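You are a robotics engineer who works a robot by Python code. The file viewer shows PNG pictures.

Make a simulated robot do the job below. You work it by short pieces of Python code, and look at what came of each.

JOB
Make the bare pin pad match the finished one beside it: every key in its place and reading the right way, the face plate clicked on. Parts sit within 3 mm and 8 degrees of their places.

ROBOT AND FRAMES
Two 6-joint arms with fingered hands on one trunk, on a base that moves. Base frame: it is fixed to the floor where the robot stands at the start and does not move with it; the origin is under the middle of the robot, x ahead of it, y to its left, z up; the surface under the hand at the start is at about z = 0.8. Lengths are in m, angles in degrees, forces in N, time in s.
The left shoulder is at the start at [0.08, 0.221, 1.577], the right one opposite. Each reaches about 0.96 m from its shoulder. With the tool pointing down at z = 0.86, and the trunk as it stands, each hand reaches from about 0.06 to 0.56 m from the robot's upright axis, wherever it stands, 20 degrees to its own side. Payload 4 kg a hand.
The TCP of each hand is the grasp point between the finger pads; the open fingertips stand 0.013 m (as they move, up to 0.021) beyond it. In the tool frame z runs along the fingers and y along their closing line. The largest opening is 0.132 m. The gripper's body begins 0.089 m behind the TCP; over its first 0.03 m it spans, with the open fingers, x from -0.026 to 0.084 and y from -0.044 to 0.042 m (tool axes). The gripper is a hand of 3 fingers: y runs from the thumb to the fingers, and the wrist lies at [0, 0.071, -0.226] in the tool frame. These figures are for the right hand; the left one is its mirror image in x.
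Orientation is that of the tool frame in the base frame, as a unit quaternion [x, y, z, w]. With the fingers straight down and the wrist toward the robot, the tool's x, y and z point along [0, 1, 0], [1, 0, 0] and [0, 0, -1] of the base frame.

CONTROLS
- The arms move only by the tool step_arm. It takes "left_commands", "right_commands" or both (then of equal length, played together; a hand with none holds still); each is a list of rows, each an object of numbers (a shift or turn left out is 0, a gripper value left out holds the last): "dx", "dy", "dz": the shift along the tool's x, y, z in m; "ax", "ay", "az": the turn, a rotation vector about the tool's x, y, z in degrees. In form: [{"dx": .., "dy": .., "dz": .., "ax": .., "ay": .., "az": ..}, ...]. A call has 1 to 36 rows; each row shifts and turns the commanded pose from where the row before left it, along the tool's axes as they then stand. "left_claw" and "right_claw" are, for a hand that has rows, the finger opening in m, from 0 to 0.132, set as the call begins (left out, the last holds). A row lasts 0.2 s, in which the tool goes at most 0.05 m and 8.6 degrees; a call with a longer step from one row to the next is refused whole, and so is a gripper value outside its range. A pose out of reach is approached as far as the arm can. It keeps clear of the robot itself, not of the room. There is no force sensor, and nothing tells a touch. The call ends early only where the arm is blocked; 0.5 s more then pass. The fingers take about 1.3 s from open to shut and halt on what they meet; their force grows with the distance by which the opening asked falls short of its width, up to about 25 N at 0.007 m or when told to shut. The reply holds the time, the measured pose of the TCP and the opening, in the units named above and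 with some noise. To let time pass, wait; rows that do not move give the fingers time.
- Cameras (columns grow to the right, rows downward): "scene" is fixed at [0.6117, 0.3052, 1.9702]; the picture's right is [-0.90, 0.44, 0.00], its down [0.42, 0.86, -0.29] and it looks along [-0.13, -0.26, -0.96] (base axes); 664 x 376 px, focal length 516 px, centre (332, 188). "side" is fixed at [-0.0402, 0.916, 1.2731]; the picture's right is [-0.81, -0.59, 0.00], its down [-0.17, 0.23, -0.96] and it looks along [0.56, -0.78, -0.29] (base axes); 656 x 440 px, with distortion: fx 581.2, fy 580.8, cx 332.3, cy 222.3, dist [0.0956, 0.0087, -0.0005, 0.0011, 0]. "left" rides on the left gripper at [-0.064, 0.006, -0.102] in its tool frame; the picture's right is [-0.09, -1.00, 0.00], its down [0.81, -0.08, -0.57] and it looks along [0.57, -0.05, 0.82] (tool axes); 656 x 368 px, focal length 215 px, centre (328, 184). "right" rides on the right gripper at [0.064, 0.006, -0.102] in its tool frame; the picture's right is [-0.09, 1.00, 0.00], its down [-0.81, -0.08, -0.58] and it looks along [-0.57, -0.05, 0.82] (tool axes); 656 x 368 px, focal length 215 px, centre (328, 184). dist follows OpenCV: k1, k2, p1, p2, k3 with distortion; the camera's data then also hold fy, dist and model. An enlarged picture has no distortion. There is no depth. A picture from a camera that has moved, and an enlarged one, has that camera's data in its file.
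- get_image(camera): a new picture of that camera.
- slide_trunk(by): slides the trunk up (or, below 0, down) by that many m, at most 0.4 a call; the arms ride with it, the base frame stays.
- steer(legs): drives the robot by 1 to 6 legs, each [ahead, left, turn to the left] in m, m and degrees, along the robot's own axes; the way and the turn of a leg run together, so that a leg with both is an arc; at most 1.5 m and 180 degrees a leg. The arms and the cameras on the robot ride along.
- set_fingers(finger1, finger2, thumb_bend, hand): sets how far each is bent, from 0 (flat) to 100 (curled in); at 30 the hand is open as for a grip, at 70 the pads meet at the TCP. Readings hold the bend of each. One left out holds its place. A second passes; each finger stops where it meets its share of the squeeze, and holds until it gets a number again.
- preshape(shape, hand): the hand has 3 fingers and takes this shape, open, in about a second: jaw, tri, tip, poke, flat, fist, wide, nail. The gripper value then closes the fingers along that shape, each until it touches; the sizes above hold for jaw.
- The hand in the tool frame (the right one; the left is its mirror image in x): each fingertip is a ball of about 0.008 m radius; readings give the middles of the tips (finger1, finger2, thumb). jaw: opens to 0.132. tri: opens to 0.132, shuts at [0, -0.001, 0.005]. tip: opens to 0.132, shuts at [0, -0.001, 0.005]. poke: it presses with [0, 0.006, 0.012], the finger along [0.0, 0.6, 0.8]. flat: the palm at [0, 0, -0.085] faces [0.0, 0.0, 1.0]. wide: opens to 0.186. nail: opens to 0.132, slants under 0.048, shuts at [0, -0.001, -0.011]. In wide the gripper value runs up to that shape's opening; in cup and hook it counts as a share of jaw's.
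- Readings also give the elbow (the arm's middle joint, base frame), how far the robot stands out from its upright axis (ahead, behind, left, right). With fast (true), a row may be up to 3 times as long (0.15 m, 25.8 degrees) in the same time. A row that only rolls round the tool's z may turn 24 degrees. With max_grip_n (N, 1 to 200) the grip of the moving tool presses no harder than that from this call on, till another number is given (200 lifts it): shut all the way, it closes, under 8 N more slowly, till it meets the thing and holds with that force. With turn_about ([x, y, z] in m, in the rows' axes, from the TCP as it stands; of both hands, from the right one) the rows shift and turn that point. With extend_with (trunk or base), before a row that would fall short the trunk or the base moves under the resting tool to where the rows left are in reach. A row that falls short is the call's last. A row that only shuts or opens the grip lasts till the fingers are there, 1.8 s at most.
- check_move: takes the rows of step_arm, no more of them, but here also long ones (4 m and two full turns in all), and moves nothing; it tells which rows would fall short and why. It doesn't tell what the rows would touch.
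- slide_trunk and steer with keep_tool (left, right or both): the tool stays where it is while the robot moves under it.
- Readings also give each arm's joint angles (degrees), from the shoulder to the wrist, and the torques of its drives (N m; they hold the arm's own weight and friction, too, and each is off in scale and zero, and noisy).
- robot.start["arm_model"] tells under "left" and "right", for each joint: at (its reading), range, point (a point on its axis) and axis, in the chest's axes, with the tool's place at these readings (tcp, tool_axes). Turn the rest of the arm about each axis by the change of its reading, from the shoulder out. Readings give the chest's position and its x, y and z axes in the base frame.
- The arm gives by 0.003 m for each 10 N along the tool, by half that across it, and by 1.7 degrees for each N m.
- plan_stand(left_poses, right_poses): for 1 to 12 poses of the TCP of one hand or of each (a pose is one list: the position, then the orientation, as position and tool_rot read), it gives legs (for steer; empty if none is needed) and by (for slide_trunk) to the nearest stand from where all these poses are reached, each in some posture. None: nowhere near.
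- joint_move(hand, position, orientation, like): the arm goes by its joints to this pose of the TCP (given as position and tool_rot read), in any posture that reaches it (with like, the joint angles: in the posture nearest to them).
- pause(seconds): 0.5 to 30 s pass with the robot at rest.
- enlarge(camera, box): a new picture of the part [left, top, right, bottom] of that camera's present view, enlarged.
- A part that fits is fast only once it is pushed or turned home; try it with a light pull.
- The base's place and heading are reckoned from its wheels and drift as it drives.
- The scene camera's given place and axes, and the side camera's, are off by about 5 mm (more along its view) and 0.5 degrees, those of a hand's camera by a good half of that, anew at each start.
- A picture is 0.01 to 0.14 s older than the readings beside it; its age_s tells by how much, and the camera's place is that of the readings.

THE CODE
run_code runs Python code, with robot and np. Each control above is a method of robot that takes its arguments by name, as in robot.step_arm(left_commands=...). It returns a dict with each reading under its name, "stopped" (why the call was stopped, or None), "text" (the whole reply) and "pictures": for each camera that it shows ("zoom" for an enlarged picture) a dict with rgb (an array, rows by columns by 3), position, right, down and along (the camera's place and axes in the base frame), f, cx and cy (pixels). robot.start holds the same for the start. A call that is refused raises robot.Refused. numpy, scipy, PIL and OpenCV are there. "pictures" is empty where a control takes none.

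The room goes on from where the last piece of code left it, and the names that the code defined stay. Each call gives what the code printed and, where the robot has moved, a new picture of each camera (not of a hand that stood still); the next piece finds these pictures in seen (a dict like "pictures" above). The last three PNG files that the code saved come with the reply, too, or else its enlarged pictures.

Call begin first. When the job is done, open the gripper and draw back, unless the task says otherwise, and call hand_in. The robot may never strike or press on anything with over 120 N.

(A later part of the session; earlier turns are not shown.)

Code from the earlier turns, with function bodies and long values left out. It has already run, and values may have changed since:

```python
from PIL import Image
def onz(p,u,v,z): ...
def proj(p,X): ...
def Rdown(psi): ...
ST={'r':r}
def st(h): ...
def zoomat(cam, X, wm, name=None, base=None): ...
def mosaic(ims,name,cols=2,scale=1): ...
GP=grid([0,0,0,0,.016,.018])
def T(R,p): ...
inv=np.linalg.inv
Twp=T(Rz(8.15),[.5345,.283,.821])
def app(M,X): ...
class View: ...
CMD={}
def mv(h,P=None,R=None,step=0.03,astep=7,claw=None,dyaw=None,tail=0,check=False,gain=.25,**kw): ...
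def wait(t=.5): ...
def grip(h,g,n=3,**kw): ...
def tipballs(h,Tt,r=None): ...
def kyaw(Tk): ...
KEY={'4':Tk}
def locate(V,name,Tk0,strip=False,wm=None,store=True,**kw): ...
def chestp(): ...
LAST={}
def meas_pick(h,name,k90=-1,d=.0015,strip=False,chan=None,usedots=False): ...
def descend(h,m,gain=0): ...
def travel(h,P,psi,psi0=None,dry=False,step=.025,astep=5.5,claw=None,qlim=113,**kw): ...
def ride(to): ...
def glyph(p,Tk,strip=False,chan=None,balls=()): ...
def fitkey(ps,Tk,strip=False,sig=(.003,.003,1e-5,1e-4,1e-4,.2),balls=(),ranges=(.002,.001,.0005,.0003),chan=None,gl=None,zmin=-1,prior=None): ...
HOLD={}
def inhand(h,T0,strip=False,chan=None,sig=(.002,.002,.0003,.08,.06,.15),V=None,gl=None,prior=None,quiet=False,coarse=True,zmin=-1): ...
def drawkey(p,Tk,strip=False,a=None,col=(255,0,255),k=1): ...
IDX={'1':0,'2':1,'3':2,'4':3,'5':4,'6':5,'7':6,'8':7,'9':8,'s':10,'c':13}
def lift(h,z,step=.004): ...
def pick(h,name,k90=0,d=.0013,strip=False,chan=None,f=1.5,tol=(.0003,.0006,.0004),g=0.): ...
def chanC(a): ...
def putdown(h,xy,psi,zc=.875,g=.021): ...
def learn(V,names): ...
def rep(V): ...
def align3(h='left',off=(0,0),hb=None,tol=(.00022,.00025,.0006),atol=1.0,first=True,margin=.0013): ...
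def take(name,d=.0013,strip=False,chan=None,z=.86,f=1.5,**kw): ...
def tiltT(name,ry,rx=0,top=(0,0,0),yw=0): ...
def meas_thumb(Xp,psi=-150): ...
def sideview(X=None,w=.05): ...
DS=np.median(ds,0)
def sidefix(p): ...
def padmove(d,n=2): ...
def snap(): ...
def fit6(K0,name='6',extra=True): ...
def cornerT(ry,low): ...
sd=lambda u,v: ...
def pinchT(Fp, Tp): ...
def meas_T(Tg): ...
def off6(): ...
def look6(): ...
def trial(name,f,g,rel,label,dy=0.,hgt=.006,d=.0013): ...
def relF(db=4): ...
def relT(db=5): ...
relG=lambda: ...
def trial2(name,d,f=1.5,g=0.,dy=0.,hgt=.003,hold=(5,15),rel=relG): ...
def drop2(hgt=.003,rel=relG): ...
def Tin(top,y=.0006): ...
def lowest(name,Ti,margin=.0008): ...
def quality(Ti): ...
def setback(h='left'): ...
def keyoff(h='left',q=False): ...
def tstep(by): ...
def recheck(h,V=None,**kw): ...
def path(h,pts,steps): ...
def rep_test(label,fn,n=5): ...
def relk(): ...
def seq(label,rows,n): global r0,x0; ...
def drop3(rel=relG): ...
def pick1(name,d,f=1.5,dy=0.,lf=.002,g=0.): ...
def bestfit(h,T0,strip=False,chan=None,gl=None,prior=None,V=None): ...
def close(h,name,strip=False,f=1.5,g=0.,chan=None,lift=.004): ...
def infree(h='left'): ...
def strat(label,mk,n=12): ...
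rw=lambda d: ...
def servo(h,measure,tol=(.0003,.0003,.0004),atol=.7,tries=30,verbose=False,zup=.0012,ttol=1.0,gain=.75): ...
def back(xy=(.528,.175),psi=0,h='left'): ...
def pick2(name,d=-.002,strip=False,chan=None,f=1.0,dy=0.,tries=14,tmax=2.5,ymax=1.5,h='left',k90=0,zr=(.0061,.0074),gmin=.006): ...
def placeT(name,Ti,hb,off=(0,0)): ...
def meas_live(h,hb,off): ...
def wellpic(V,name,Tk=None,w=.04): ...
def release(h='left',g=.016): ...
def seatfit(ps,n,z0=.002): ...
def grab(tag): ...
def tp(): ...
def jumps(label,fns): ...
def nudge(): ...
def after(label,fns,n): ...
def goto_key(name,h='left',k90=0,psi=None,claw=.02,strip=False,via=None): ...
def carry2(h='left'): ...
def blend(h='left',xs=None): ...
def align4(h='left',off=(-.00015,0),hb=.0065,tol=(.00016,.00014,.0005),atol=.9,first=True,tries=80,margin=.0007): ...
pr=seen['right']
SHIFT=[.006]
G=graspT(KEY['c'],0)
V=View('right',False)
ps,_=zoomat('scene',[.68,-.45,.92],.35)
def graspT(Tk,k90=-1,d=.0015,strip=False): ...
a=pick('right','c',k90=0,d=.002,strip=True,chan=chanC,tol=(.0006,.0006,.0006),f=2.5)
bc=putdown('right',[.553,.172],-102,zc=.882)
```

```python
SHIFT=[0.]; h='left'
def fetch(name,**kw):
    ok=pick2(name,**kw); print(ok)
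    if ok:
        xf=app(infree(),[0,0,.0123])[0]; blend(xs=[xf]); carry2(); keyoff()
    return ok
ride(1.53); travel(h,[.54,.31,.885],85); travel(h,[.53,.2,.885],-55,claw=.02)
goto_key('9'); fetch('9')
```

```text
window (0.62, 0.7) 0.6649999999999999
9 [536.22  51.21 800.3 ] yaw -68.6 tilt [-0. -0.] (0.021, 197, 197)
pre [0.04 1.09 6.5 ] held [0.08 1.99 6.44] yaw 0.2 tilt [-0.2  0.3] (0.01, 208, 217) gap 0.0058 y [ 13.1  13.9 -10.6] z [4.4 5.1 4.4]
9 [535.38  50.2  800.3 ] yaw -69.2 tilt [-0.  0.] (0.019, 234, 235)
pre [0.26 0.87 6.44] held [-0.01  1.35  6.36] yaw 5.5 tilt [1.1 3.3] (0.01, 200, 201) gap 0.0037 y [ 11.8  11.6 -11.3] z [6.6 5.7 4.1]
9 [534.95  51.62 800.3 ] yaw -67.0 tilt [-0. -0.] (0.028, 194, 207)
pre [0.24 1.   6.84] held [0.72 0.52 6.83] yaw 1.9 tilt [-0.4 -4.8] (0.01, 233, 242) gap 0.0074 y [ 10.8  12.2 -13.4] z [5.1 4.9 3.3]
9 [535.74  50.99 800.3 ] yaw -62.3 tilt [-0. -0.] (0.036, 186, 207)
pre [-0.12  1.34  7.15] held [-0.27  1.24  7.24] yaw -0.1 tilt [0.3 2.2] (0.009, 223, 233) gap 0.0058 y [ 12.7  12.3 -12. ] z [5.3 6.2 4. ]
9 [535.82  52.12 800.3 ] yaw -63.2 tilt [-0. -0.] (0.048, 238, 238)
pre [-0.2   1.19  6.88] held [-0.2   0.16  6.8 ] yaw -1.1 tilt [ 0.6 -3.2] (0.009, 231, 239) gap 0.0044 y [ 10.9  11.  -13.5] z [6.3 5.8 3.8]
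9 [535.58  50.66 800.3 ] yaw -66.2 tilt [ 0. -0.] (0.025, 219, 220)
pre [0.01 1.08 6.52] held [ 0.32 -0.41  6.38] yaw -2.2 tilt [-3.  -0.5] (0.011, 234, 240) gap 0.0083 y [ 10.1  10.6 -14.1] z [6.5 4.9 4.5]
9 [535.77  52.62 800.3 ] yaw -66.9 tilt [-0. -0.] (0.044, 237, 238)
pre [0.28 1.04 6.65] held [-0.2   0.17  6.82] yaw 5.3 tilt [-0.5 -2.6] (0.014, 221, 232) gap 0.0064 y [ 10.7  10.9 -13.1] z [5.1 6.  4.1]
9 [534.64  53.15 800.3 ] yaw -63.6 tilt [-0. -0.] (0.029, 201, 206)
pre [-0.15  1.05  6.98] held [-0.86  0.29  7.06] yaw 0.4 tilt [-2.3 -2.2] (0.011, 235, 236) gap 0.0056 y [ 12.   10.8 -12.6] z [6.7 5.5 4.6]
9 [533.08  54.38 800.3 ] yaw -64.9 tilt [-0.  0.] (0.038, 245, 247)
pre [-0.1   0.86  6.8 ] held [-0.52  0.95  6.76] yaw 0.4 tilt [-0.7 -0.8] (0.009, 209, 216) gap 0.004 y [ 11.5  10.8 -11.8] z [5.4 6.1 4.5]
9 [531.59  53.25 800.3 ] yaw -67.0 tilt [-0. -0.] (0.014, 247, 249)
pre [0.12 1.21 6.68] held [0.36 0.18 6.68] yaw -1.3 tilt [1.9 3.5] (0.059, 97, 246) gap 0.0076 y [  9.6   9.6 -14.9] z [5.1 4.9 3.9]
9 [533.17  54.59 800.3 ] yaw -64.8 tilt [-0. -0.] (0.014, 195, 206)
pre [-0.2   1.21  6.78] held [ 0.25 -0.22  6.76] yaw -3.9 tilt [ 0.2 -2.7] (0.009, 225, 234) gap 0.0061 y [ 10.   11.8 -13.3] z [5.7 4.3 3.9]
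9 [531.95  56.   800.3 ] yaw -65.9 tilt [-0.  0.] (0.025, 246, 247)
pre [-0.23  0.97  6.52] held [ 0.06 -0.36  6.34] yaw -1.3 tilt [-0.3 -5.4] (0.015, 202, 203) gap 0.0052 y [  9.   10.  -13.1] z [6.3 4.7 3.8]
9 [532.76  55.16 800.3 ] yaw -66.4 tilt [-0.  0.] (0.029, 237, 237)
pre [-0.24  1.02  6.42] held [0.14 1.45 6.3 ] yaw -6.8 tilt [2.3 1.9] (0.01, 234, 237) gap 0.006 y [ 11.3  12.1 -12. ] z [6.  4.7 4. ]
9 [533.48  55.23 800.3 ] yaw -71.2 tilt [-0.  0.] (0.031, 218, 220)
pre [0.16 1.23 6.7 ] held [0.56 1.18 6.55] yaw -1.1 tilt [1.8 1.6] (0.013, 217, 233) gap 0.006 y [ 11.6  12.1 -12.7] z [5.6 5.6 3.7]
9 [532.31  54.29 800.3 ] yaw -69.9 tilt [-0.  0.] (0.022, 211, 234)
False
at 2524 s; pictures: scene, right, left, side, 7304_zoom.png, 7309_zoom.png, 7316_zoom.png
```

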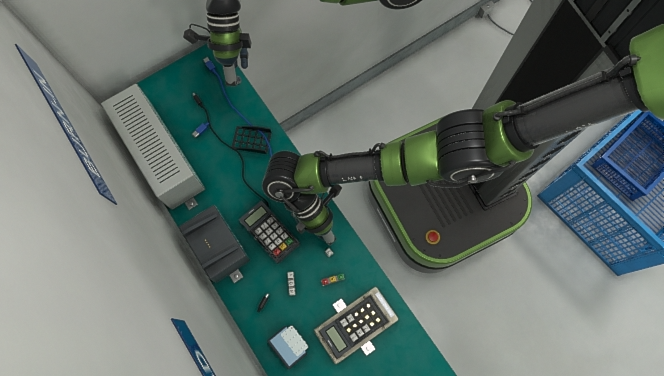

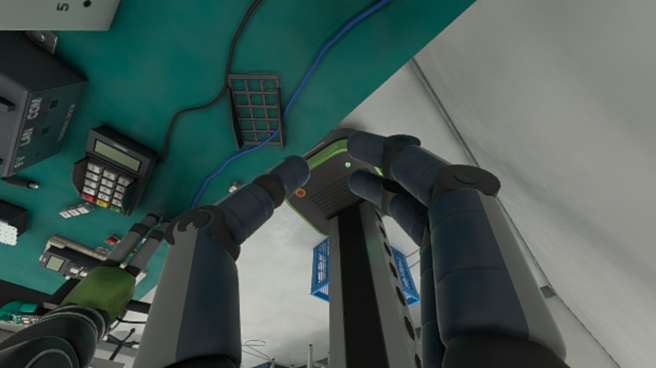

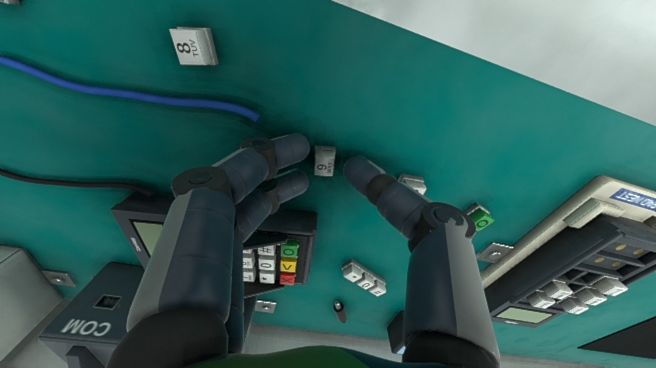

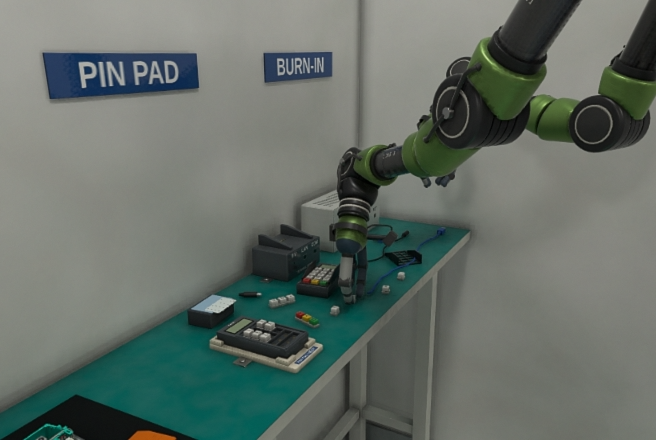

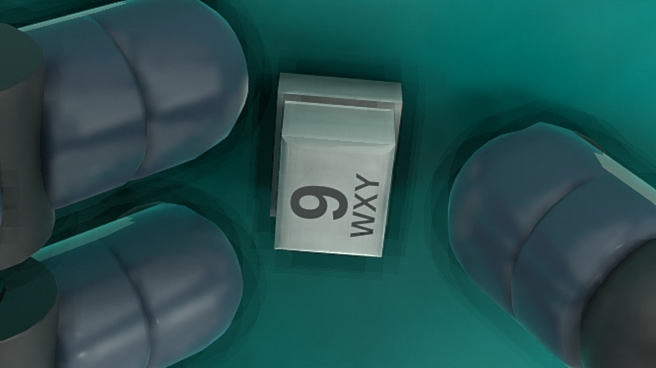

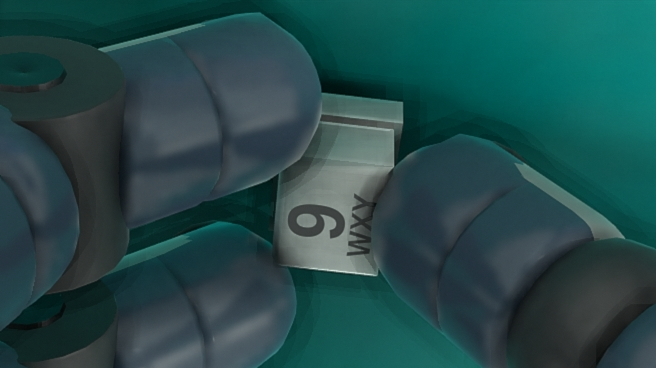

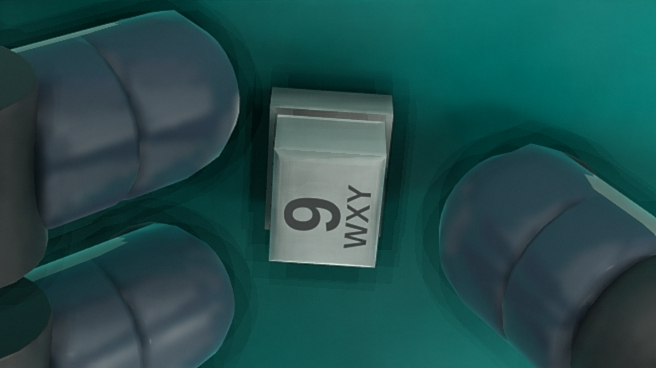

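```python
def blend(h='left',xs=None):
    H=HOLD[h]; Ti=H['Ti']; top=app(Ti,[0,0,.0123]); V=View(h,False); p=V.z(app(V.Tt@Ti,[0,0,.007]),.05); cam=app(inv(V.Tt),p['position']); ray=top-cam
    x=np.mean([top[0]]+list(xs)); Ti=Ti.copy(); Ti[:3,3]+=ray*(x-top[0])/ray[0]; H['Ti']=Ti; print('top now',np.round(app(Ti,[0,0,.0123])*1000,2))
fetch('9',tmax=2.9,ymax=1.9,gmin=.0056,tries=16,d=-.0022,zr=(.0063,.0075))
```

```text
pre [-0.26  0.99  7.33] held [0.23 0.29 7.26] yaw -2.6 tilt [-0.7 -4.3] (0.008, 191, 192) gap 0.0043 y [ 10.5  11.2 -11.6] z [6.5 5.5 5.4]
9 [533.49  53.69 800.3 ] yaw -70.6 tilt [-0.  0.] (0.035, 236, 237)
pre [0.3  1.15 7.23] held [0.32 0.83 7.28] yaw 9.2 tilt [ 0.5 -0.7] (0.024, 79, 212) gap 0.0063 y [  9.2   9.  -13.5] z [4.4 5.3 3.8]
9 [534.43  54.49 800.3 ] yaw -67.7 tilt [-0. -0.] (0.034, 200, 207)
pre [0.21 1.03 6.77] held [0.11 1.06 6.74] yaw 2.8 tilt [2.3 0.1] (0.007, 202, 205) gap 0.0053 y [ 12.   10.6 -11.6] z [4.9 6.  3.5]
9 [533.66  53.2  800.3 ] yaw -68.1 tilt [-0.  0.] (0.038, 234, 236)
pre [0.04 0.96 6.75] held [0.11 1.32 6.85] yaw -4.4 tilt [ 0.5 -4.4] (0.013, 214, 217) gap 0.0066 y [ 11.5  13.4 -11. ] z [4.6 4.6 3.8]
9 [533.6   51.25 800.3 ] yaw -69.7 tilt [-0. -0.] (0.047, 237, 238)
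pre [0.12 1.12 7.17] held [0.34 0.22 7.04] yaw -1.1 tilt [-0.  -1.6] (0.01, 216, 222) gap 0.0052 y [ 11.2  11.7 -12.2] z [5.9 5.1 3.8]
9 [532.61  51.15 800.3 ] yaw -68.2 tilt [-0. -0.] (0.018, 193, 207)
pre [0.07 0.89 7.31] held [0.18 0.71 7.22] yaw 3.8 tilt [ 0.3 -0.4] (0.009, 217, 228) gap 0.0058 y [ 11.2  11.5 -12.6] z [4.9 4.4 3.1]
9 [533.3   52.95 800.3 ] yaw -66.8 tilt [-0. -0.] (0.044, 209, 234)
pre [0.2  1.13 6.94] held [-0.23  0.92  7.  ] yaw 3.0 tilt [ 1.  -1.7] (0.01, 213, 220) gap 0.0027 y [ 12.5  11.1 -11.6] z [6.  5.9 4.8]
9 [533.24  52.26 800.3 ] yaw -66.6 tilt [-0. -0.] (0.056, 220, 235)
pre [0.19 1.11 7.16] held [-0.18  0.98  7.11] yaw 6.2 tilt [-0.9  1.9] (0.007, 234, 238) gap 0.0071 y [ 13.2  10.4 -12.2] z [4.3 5.3 4. ]
9 [534.47  53.51 800.3 ] yaw -62.4 tilt [-0.  0.] (0.033, 176, 206)
pre [-0.11  1.41  7.14] held [-0.74  0.1   7.06] yaw 2.0 tilt [ 0.9 -2. ] (0.011, 215, 217) gap 0.0054 y [ 12.4  10.4 -11.8] z [4.3 5.7 4. ]
9 [533.47  54.25 800.3 ] yaw -63.8 tilt [-0.  0.] (0.013, 247, 249)
pre [-0.21  0.88  7.14] held [-0.31  1.21  7.05] yaw 0.6 tilt [-0.2  1.4] (0.009, 208, 220) gap 0.0054 y [ 12.3  10.5 -12.1] z [4.7 6.  4. ]
9 [533.72  54.84 800.3 ] yaw -66.1 tilt [-0.  0.] (0.02, 248, 249)
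pre [0.03 1.17 7.3 ] held [-0.08  1.04  7.28] yaw 4.4 tilt [-0.9  2.5] (0.018, 232, 243) gap 0.0056 y [ 12.8  10.9 -12.2] z [5.4 5.8 4.1]
9 [536.17  54.88 800.3 ] yaw -65.4 tilt [0. 0.] (0.02, 184, 207)
pre [0.25 1.2  6.94] held [-0.42  1.21  6.87] yaw 2.6 tilt [-0.4 -0.6] (0.009, 164, 169) gap 0.0038 y [ 11.2  10.6 -10.5] z [5.5 6.4 5.5]
9 [537.19  53.19 800.3 ] yaw -65.8 tilt [-0. -0.] (0.053, 236, 237)
pre [-0.1   1.35  7.33] held [ 0.56 -0.02  7.13] yaw -1.3 tilt [-0.4 -4.6] (0.016, 208, 210) gap 0.007 y [ 10.7  11.5 -12.4] z [5.4 4.8 3.9]
9 [536.48  53.88 800.3 ] yaw -64.4 tilt [-0.  0.] (0.017, 233, 235)
pre [0.06 1.22 7.04] held [0.55 0.73 6.88] yaw -4.5 tilt [-1.5 -2.9] (0.013, 229, 234) gap 0.0074 y [ 11.6  12.5 -12.2] z [5.3 4.1 3.7]
9 [536.77  55.8  800.3 ] yaw -67.6 tilt [-0.  0.] (0.019, 248, 249)
pre [-0.17  0.97  6.87] held [-0.06  0.07  6.82] yaw -5.4 tilt [-2.2 -2. ] (0.01, 222, 229) gap 0.0038 y [  9.5  10.9 -13.3] z [6.5 4.6 4.4]
9 [535.81  55.41 800.3 ] yaw -68.8 tilt [-0.  0.] (0.018, 246, 247)
pre [-0.13  1.29  6.9 ] held [-0.05  1.01  6.74] yaw 0.5 tilt [0.4 1. ] (0.012, 199, 204) gap 0.005 y [ 11.9  10.9 -11.7] z [5.2 6.2 4.5]
9 [536.32  56.64 800.3 ] yaw -70.3 tilt [-0. -0.] (0.015, 248, 249)
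False
at 2765 s; pictures: scene, left, side, 8013_zoom.png, 8018_zoom.png, 8025_zoom.png
```

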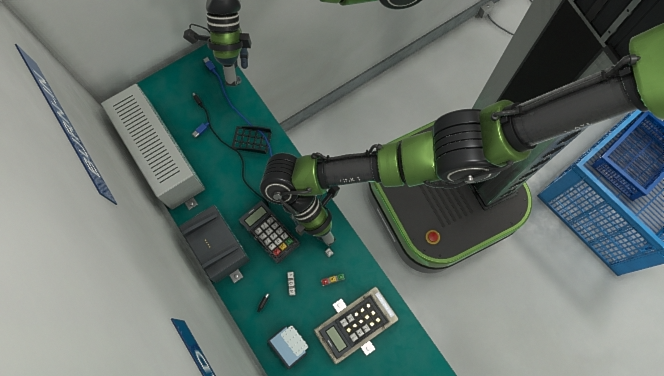

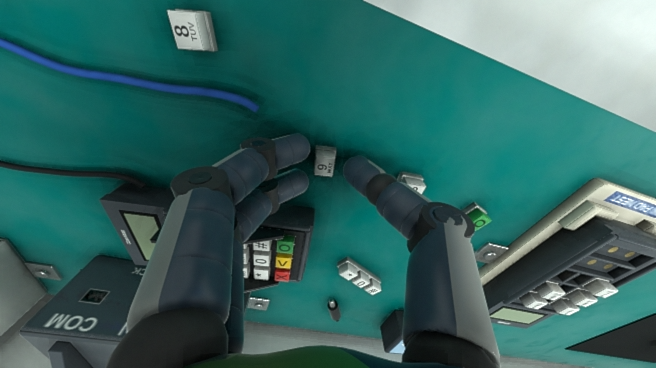

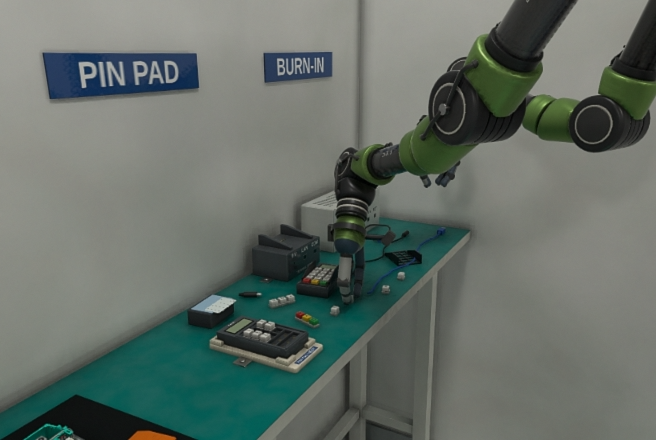

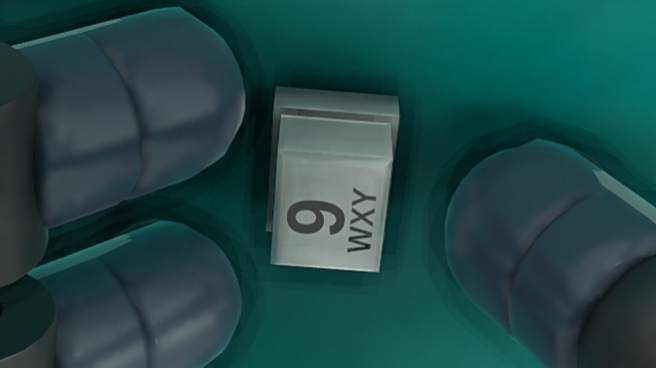

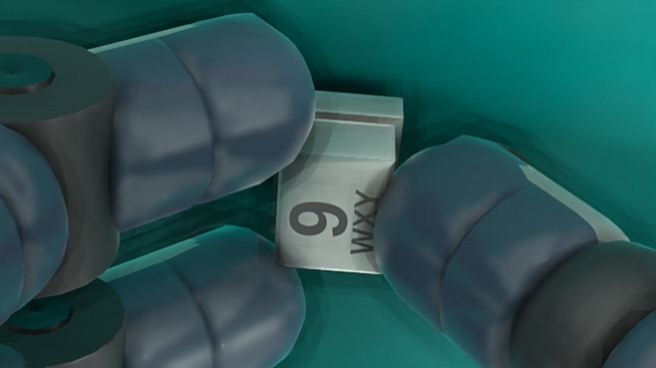

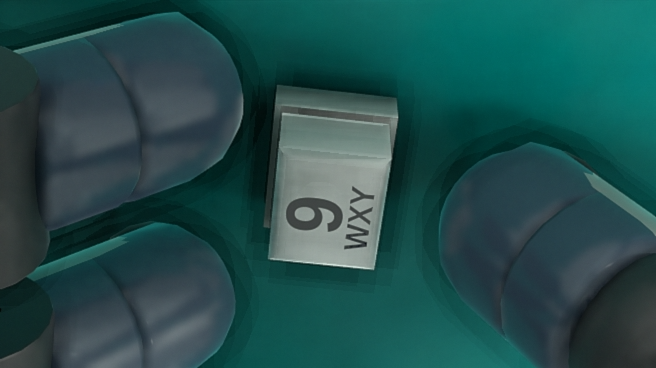

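```python
print(ST['r']['left_shape'],ST['r']['left_bend'])
def probe(name,g0,d=-.002,f=1.0,rows=6):
    grip(h,.02,3); m=meas_pick(h,name,k90=0,d=d); descend(h,m); servo(h,m,tol=(.0003,.0003,.0004),tries=50)
    if g0!=.02: grip(h,g0,4); wait(); m()
    V=LAST['V']; Ti0=inv(V.Tt)@LAST['Tk']; gl=glyph(LAST['p'],LAST['Tk'],False,None,tipballs(h,V.Tt)); t0=ST['r']['clock']; tp0=np.array(ST['r'][h+'_fingertips'])[:,1]*1000
    grip(h,0.,rows,max_grip_n=f); t1=ST['r']['clock']; s=''
    for k in range(2):
        if k: mv(h,CMD[h][:3,3]+[0,0,.003],step=.002)
        wait(); Ti,a=bestfit(h,Ti0,gl=gl); s+=' | %s yaw %.1f tilt %s gap %.4f'%(np.round(app(Ti,[0,0,.0123])*1000,2),quality(Ti)[0],np.round(np.degrees(Ti[:2,2]),1),ST['r'][h+'_finger_gap'])
    print(g0,np.round(tp0,1),'%.1f s pre'%(t1-t0),np.round(app(Ti0,[0,0,.0123])*1000,2),s)
    HOLD[h]=dict(name=name,Ti=Ti,Ti0=Ti0,gl=gl,strip=False,chan=None)
import io,contextlib
for g0 in(.02,.02,.02,.012,.012,.012,.012):
    probe('9',g0)
    with contextlib.redirect_stdout(io.StringIO()): setback(h)
```

```text
tip [64.0, 64.0, 65.0]
0.02 [ 17.7  17.8 -18.4] 1.8 s pre [-0.14  1.29  6.41]  | [0.08 0.84 6.25] yaw -2.3 tilt [ 0.1 -1.3] gap 0.0050 | [0.07 0.85 6.24] yaw -2.3 tilt [ 0.1 -1.3] gap 0.0050
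0.02 [ 18.3  17.3 -18.9] 1.8 s pre [0.2  1.27 6.62]  | [0.23 0.88 6.48] yaw 2.6 tilt [ 1.1 -0.3] gap 0.0056 | [0.29 0.93 6.57] yaw 4.7 tilt [0.9 1.7] gap 0.0056
0.02 [ 17.8  18.2 -19.2] 1.7 s pre [-0.1   1.35  6.6 ]  | [-0.13  0.88  6.57] yaw 0.1 tilt [-0.3 -2.1] gap 0.0038 | [-0.14  0.89  6.54] yaw 0.1 tilt [-0.3 -2.1] gap 0.0038
0.012 [ 13.6  13.6 -14.5] 1.6 s pre [0.15 1.38 6.82]  | [-0.04  0.74  6.78] yaw 1.5 tilt [-1.   0.2] gap 0.0069 | [-0.06  0.73  6.8 ] yaw 1.6 tilt [-2.5  0.7] gap 0.0069
0.012 [ 13.5  14.4 -15.1] 1.6 s pre [0.03 1.07 6.43]  | [0.03 0.96 6.38] yaw 1.5 tilt [1.4 0. ] gap 0.0062 | [0.02 0.96 6.36] yaw 1.5 tilt [1.5 0.1] gap 0.0062
0.012 [ 14.2  14.6 -15.5] 1.6 s pre [-0.05  1.08  6.44]  | [0.09 0.73 6.31] yaw -0.0 tilt [ 0.  -0.8] gap 0.0071 | [0.08 0.73 6.3 ] yaw -0.0 tilt [ 0.1 -0.9] gap 0.0071
0.012 [ 14.   14.  -15.7] 1.6 s pre [-0.12  0.9   6.94]  | [-0.44  0.53  6.9 ] yaw 0.8 tilt [-1.2  0.1] gap 0.0064 | [-0.47  0.52  6.9 ] yaw 0.7 tilt [-2.4  0.2] gap 0.0064
at 2895 s; pictures: scene, left, side, 8413_zoom.png, 8417_zoom.png, 8424_zoom.png
```

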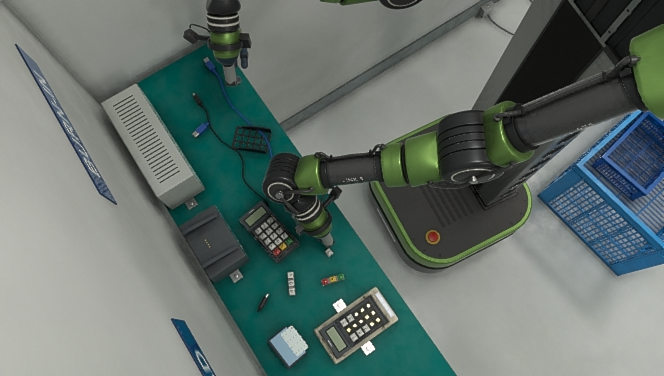

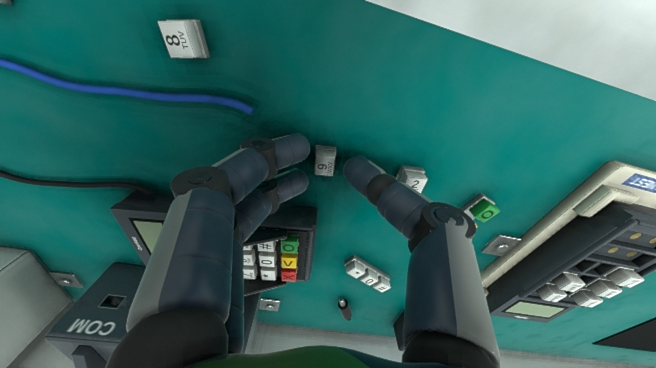

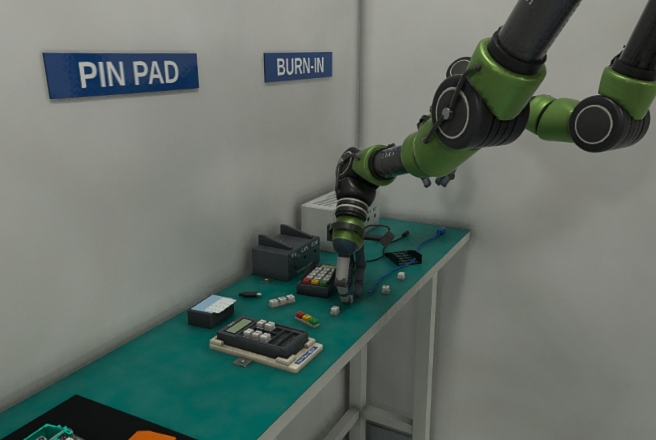

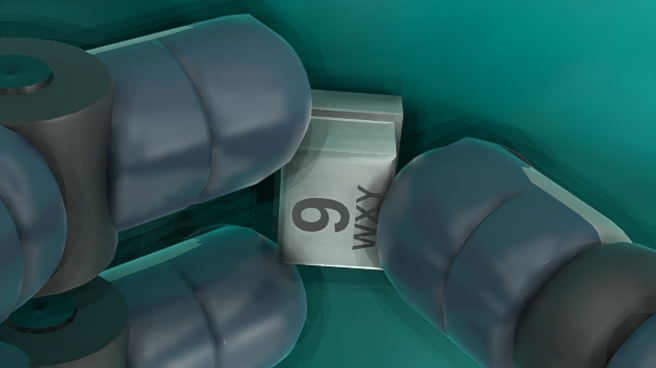

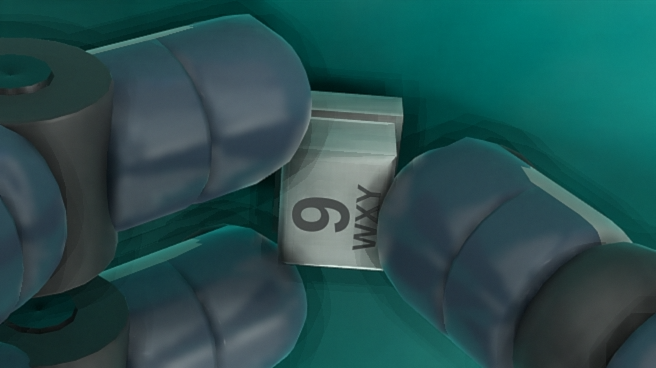

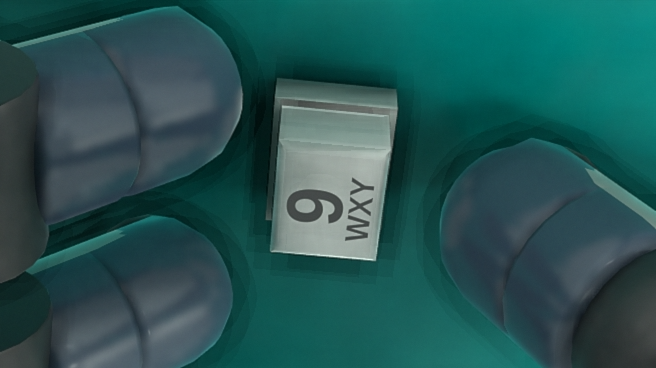

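```python
def pick2(name,d=-.0022,strip=False,chan=None,f=1.0,dy=0.,tries=10,tmax=2.2,ymax=1.5,h='left',k90=0,zr=(.0065,.0075),gmin=.006,g0=.012):
    for k in range(tries):
        m0=meas_pick(h,name,k90=k90,d=d,strip=strip,chan=chan)
        def m():
            a,b=m0(); b[:3,3]-=b[:3,1]*dy; return a,b
        descend(h,m)
        if not servo(h,m,tol=(.0003,.0003,.0003),tries=60): raise Exception('no align')
        grip(h,g0,4); wait(); m()
        a=close(h,name,strip,f=f,chan=chan,lift=.003); Ti=HOLD[h]['Ti']; yw,tl=quality(Ti); e=LAST['e']; zt=app(Ti,[0,0,.0123])[2]
        if abs(yw)<ymax and tl<tmax and e[1]>.88*e[2] and ST['r'][h+'_finger_gap']>gmin and zr[0]<zt<zr[1]: mosaic([a],'m1.png'); return True
        setback(h)
    return False
fetch('9')
```

```text
pre [0.12 1.21 6.71] held [0.23 0.63 6.54] yaw -0.2 tilt [ 1. -3.] (0.013, 228, 230) gap 0.008 y [ 11.8  12.  -12.2] z [5.4 5.  4.3]
9 [536.34  56.64 800.3 ] yaw -71.1 tilt [-0. -0.] (0.037, 195, 207)
pre [0.12 1.15 6.81] held [-0.04  1.06  6.83] yaw 1.0 tilt [2.3 1.4] (0.008, 218, 219) gap 0.0073 y [ 11.9  12.5 -11.8] z [5.  5.5 4.2]
9 [536.77  56.41 800.3 ] yaw -72.1 tilt [-0.  0.] (0.037, 236, 238)
pre [-0.06  1.23  7.3 ] held [-0.38  0.67  7.32] yaw 0.3 tilt [-2.8  0.1] (0.009, 219, 222) gap 0.0067 y [ 12.1  11.1 -12.1] z [4.9 5.6 4.3]
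9 [537.57  56.97 800.3 ] yaw -72.4 tilt [-0.  0.] (0.027, 236, 238)
pre [-0.04  0.77  6.93] held [-0.03  0.43  6.79] yaw 1.0 tilt [ 2.2 -0. ] (0.012, 217, 222) gap 0.0073 y [ 11.9  11.3 -12.6] z [4.6 5.9 3.7]
True
top [-0.23  0.43  6.45] yaw 0.7 [ 2.  -0.4] (0.008, 224, 234) 0.0073 2993.0
top now [-0.13  0.43  6.62]
key off well [ 0.7   0.37 17.66] yaw 2.6 tilt [2.9 1.8] | top in hand [0.1  0.51 6.98] (0.034, 206, 237) (2, 10) 0.131 chest 1.5532 gap 0.0074
at 3002 s; pictures: scene, right, left, side, m1.png
```

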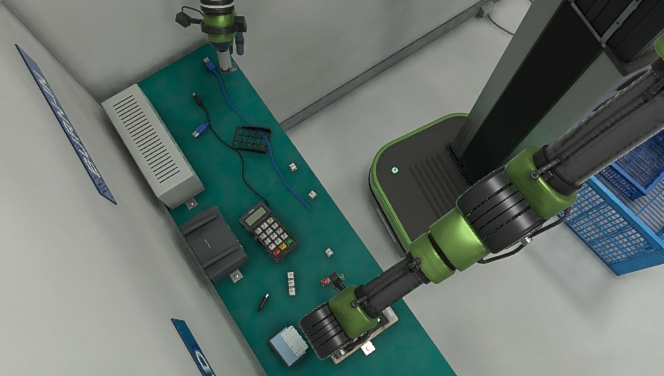

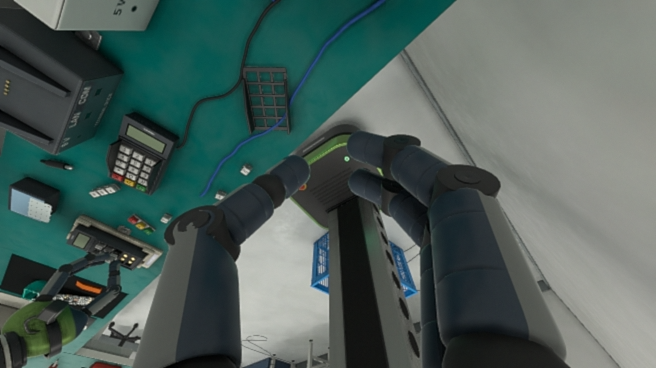

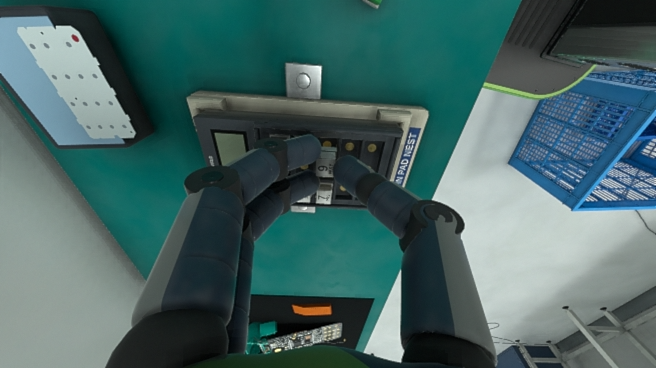

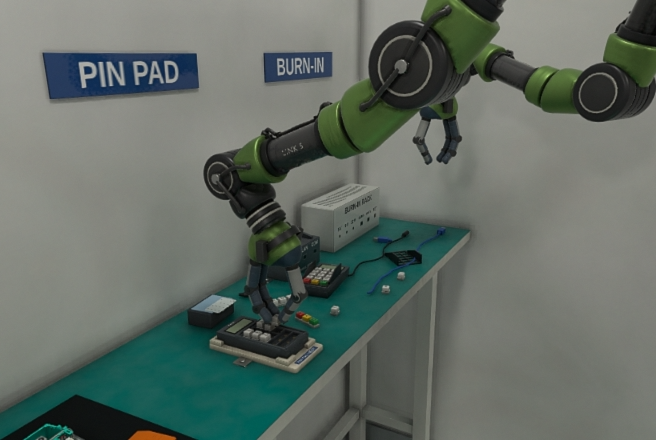

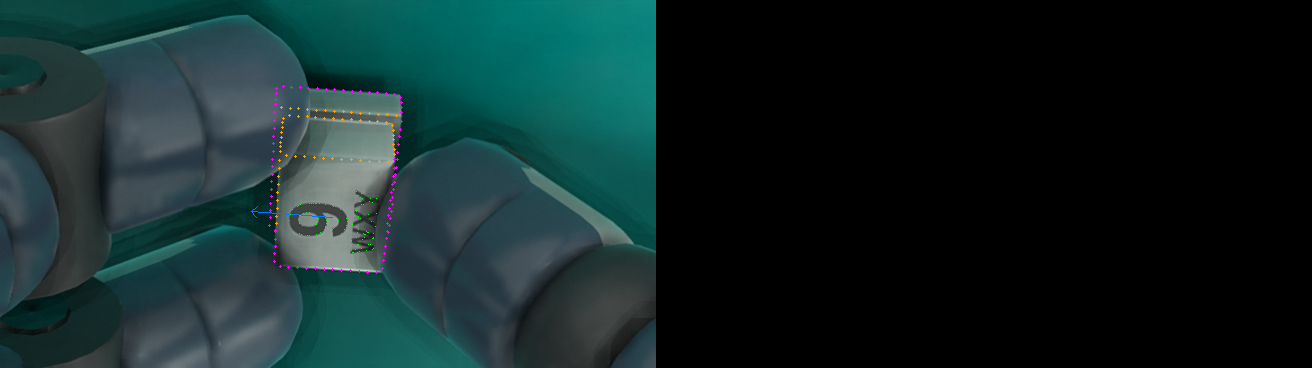

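```python
H=HOLD[h]; V=View(h); p=V.z(app(V.Tt@H['Ti'],[0,0,.007]),.05); a0=drawkey(p,V.Tt@H['Ti'])
Ti,a=bestfit(h,H['Ti'],gl=H['gl'],prior=H['Ti'],V=V); print(np.round(app(Ti,[0,0,.0123])*1000,2),quality(Ti),np.degrees(Ti[:2,2]),LAST['e'])
SB=app(Twp,[0,0,.012])
def sidepic():
    p,_=zoomat('side',SB,.05); return p
ps_=sidepic(); print(ps_['f'],DS)
mosaic([a0,a,ps_['rgb']],'m.png')
```

```text
[-0.05  0.52  6.75] (np.float64(3.8424817079310225), np.float64(2.9871186078904657)) [1.7188 2.443 ] (0.035, 205, 236)
3505.6 [-10.1017   2.7919]
at 3002 s; pictures: m.png
```

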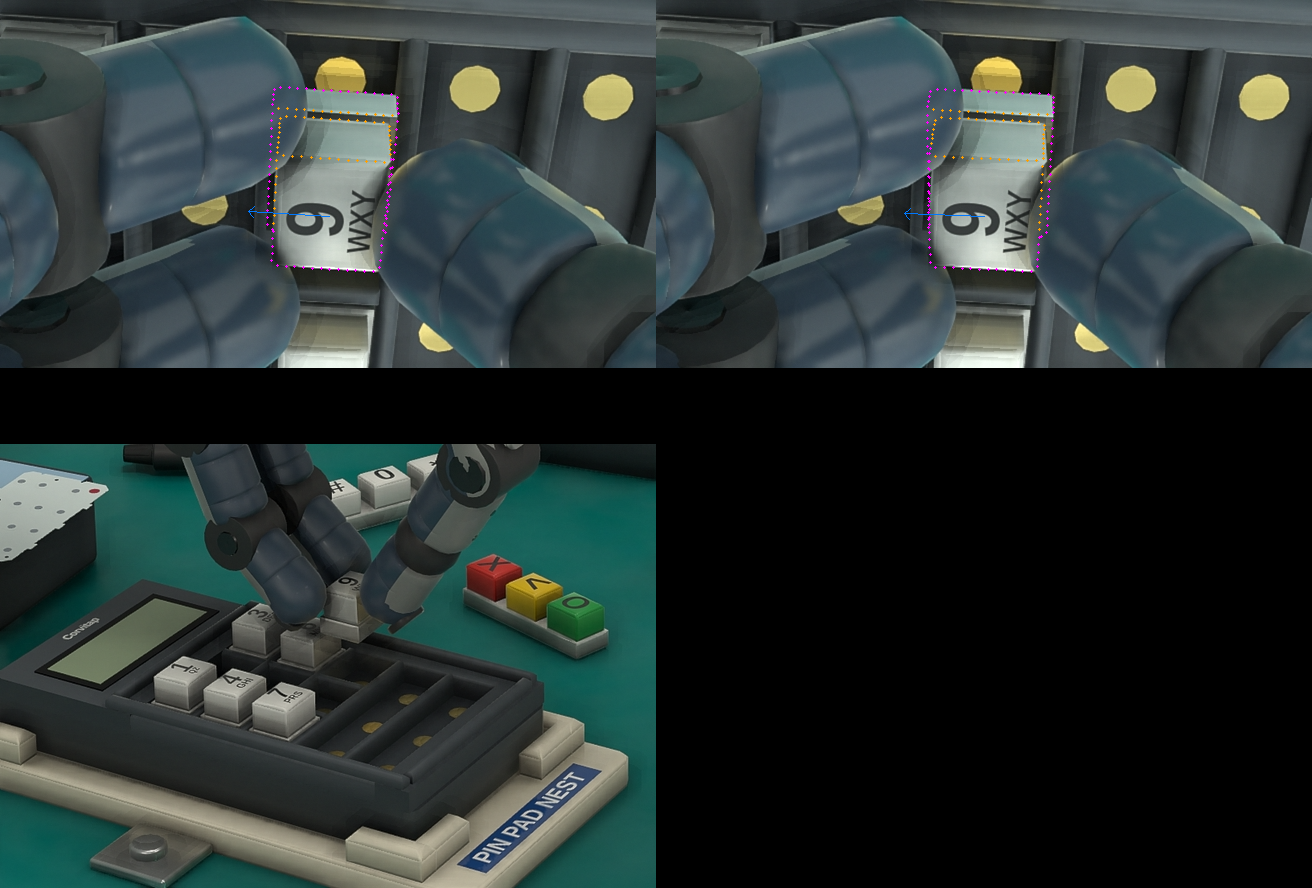

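```python
def meas_live(h,hb,off):
    def m():
        H=HOLD[h]; V=View(h); LAST['V']=V
        if sum(V.n)<5 or V.err>.25: rep(V); raise Exception('pad fit %s %s'%(V.n,V.err))
        if ST['r'][h+'_finger_gap']<.002: raise Exception('lost')
        Ti,a0=inhand(h,H['Ti'],H['strip'],H['chan'],gl=H['gl'],prior=H['Ti'],V=V,coarse=False,quiet=True,sig=(.001,.001,.00002,.003,.003,.1),zmin=.0115); e=LAST['e']; LAST['a']=a0; LAST['Ti']=Ti
        dT=np.linalg.norm(app(Ti,[0,0,.0123])-app(H['Ti'],[0,0,.0123])); da=abs(quality(Ti)[0]-quality(H['Ti'])[0])
        if e[1]<.6*e[2] or dT>.00022 or da>1.6: raise Exception('slip? %s %.2f %.2f'%(e,dT*1000,da))
        G=placeT(H['name'],H['Ti'],hb,off)
        c=app(H['Ti'],[0,0,.001]); G[:3,3]+=G[:3,:3]@c-V.Tt[:3,:3]@c
        return V.Tt,G
    return m
meas_live(h,.0175,(0,0))(); print(np.round(app(LAST['Ti'],[0,0,.0123])*1000,2),quality(LAST['Ti']),LAST['e'])
def sideshift(p,Tk,strip=False,balls=(),zmin=-1,chan=None):
    # shift of the key in the side picture against the model, in mm along the picture's right and down
    T1,e=fitkey(p,Tk,strip,sig=(.002,.002,.002,1e-4,1e-4,1e-4),balls=balls,zmin=zmin,chan=chan,ranges=(.001,.0006,.0005))
    c=[0,0,.006]; d=(proj(p,app(T1,c))-proj(p,app(Tk,c)))[0]/p['f']*((Tk[:3,3]-p['position'])@p['along']); return d*1000,e,T1
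SEATED={'1':(-.1,.08,13.41),'4':(-.12,-.14,13.61),'3':(.06,-.12,13.32),'6':(-.07,-.16,13.29),'7':(0,0,13.4)}
ps_=sidefix(sidepic()); B=tipballs(h,LAST['V'].Tt); a=None
for n in '147':
    Tk=Twp@T(np.eye(3),GP[IDX[n]]+np.array(SEATED[n])/1000-[0,0,.0123]); d,e,T1=sideshift(ps_,Tk,balls=B,zmin=.0065); print(n,np.round(d,2),e)
Tk=LAST['V'].Tt@H['Ti']; d,e,T1=sideshift(ps_,Tk,balls=B); print('held',np.round(d,2),e,'right axis in pad',Twp[:3,:3].T@ps_['right'],'down',Twp[:3,:3].T@ps_['down'])
Image.fromarray(drawkey(ps_,T1,k=3)[300:950,400:1500]).save('z0.png')
```

```text
[-0.13  0.45  6.62] (np.float64(0.6584182705570429), np.float64(2.154745552735562)) (0.009, 145, 156)
1 [0.66 0.19] (0.017, 38, 105)
4 [-0.52  1.18] (0.025, 38, 105)
7 [ 1.66 -0.69] (0.047, 99, 105)
held [ 1.9  -0.32] (0.106, 111, 161) right axis in pad [-0.8857 -0.4643  0.    ] down [-0.1345  0.2566 -0.9571]
at 3002 s; pictures: z0.png
```

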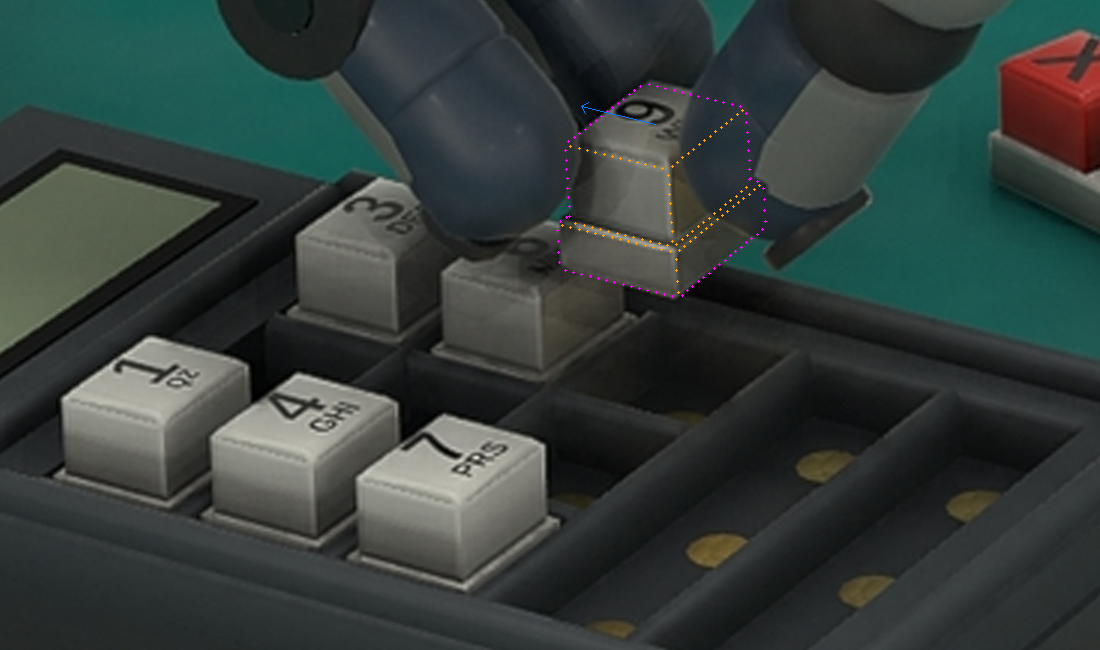

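```python
ok=align4(off=(-.00018,0),margin=.0005)
```

```text
hb 0.007 lowest 0.007
True 42 (2, 10) 0.132 key off its well [-0.01 -0.04  6.76] yaw 0.2 tilt [0.  2.5] (0.011, 145, 153)
True 42 (2, 10) 0.132 key off its well [-0.13 -0.05  6.76] yaw 0.7 tilt [0.  2.5] (0.011, 145, 153)
at 3055 s; pictures: scene, right, left, side, z0.png, z1.png
```

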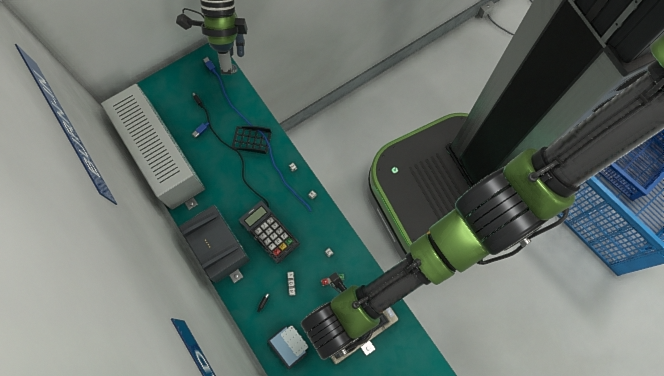

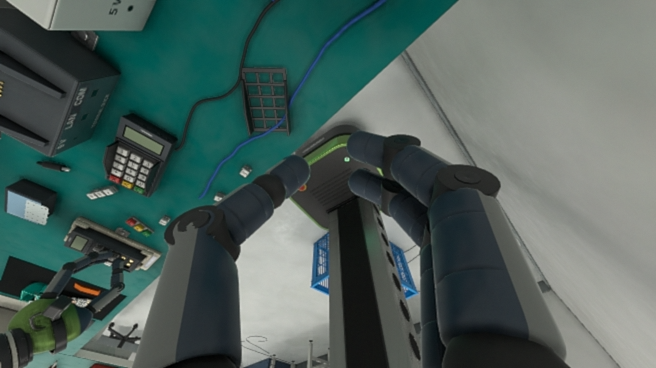

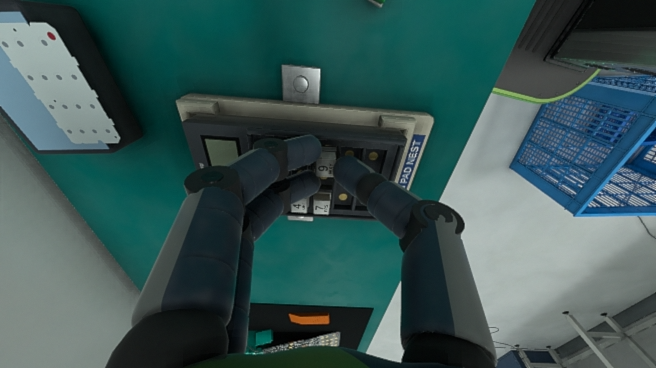

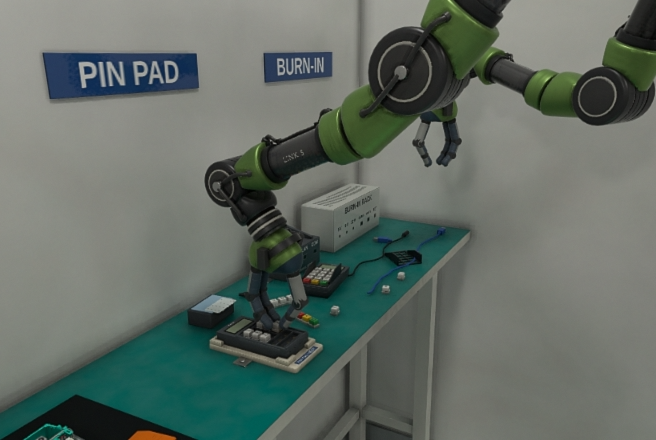

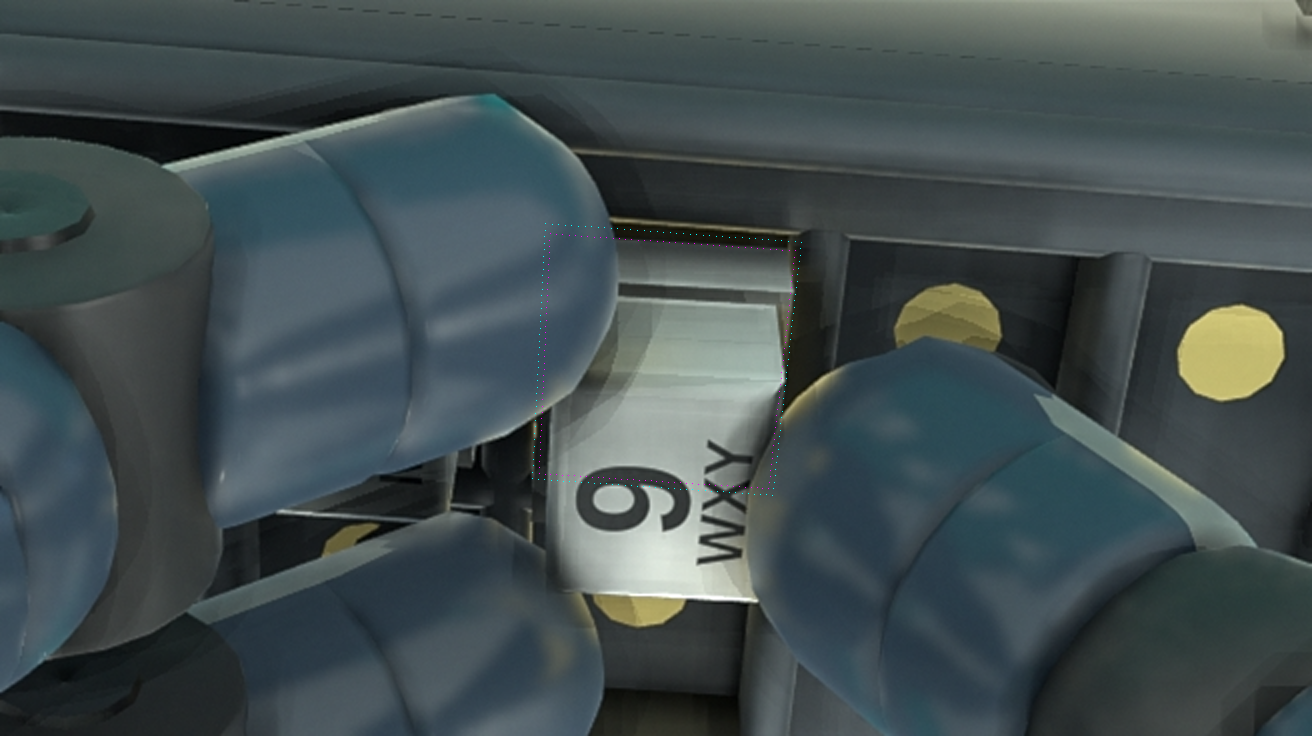

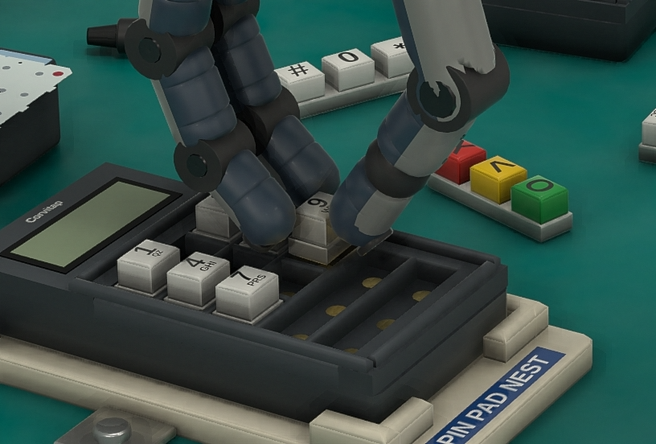

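```python
ok=align4(off=(-.0002,0),margin=.0005,first=False,tol=(.00016,.00011,.0005),tries=100)
if ok: release()
```

```text
hb 0.007 lowest 0.007
Traceback (most recent call last):
  File "code168", line 1, in <module>
    ok=align4(off=(-.0002,0),margin=.0005,first=False,tol=(.00016,.00011,.0005),tries=100)
  File "code148", line 11, in align4
    ok=servo(h,m,tol=tol,atol=atol,tries=tries); n+=LAST['tries']
  File "code137", line 4, in servo
    Ta,Tg=measure(); e=Ta[:3,3]-Tg[:3,3]; ea=Rot.from_matrix(Ta[:3,:3]@Tg[:3,:3].T).as_rotvec(); et=Tg[:3,:3].T@e
          ~~~~~~~^^
  File "code166", line 8, in m
    if e[1]<.6*e[2] or dT>.00022 or da>1.6: raise Exception('slip? %s %.2f %.2f'%(e,dT*1000,da))
                                            ^^^^^^^^^^^^^^^^^^^^^^^^^^^^^^^^^^^^^^^^^^^^^^^^^^^^
Exception: slip? (0.019, 137, 151) 0.23 0.41
at 3071 s; pictures: scene, side, 9150_zoom.png, 9151_zoom.png, 9152_zoom.png
```

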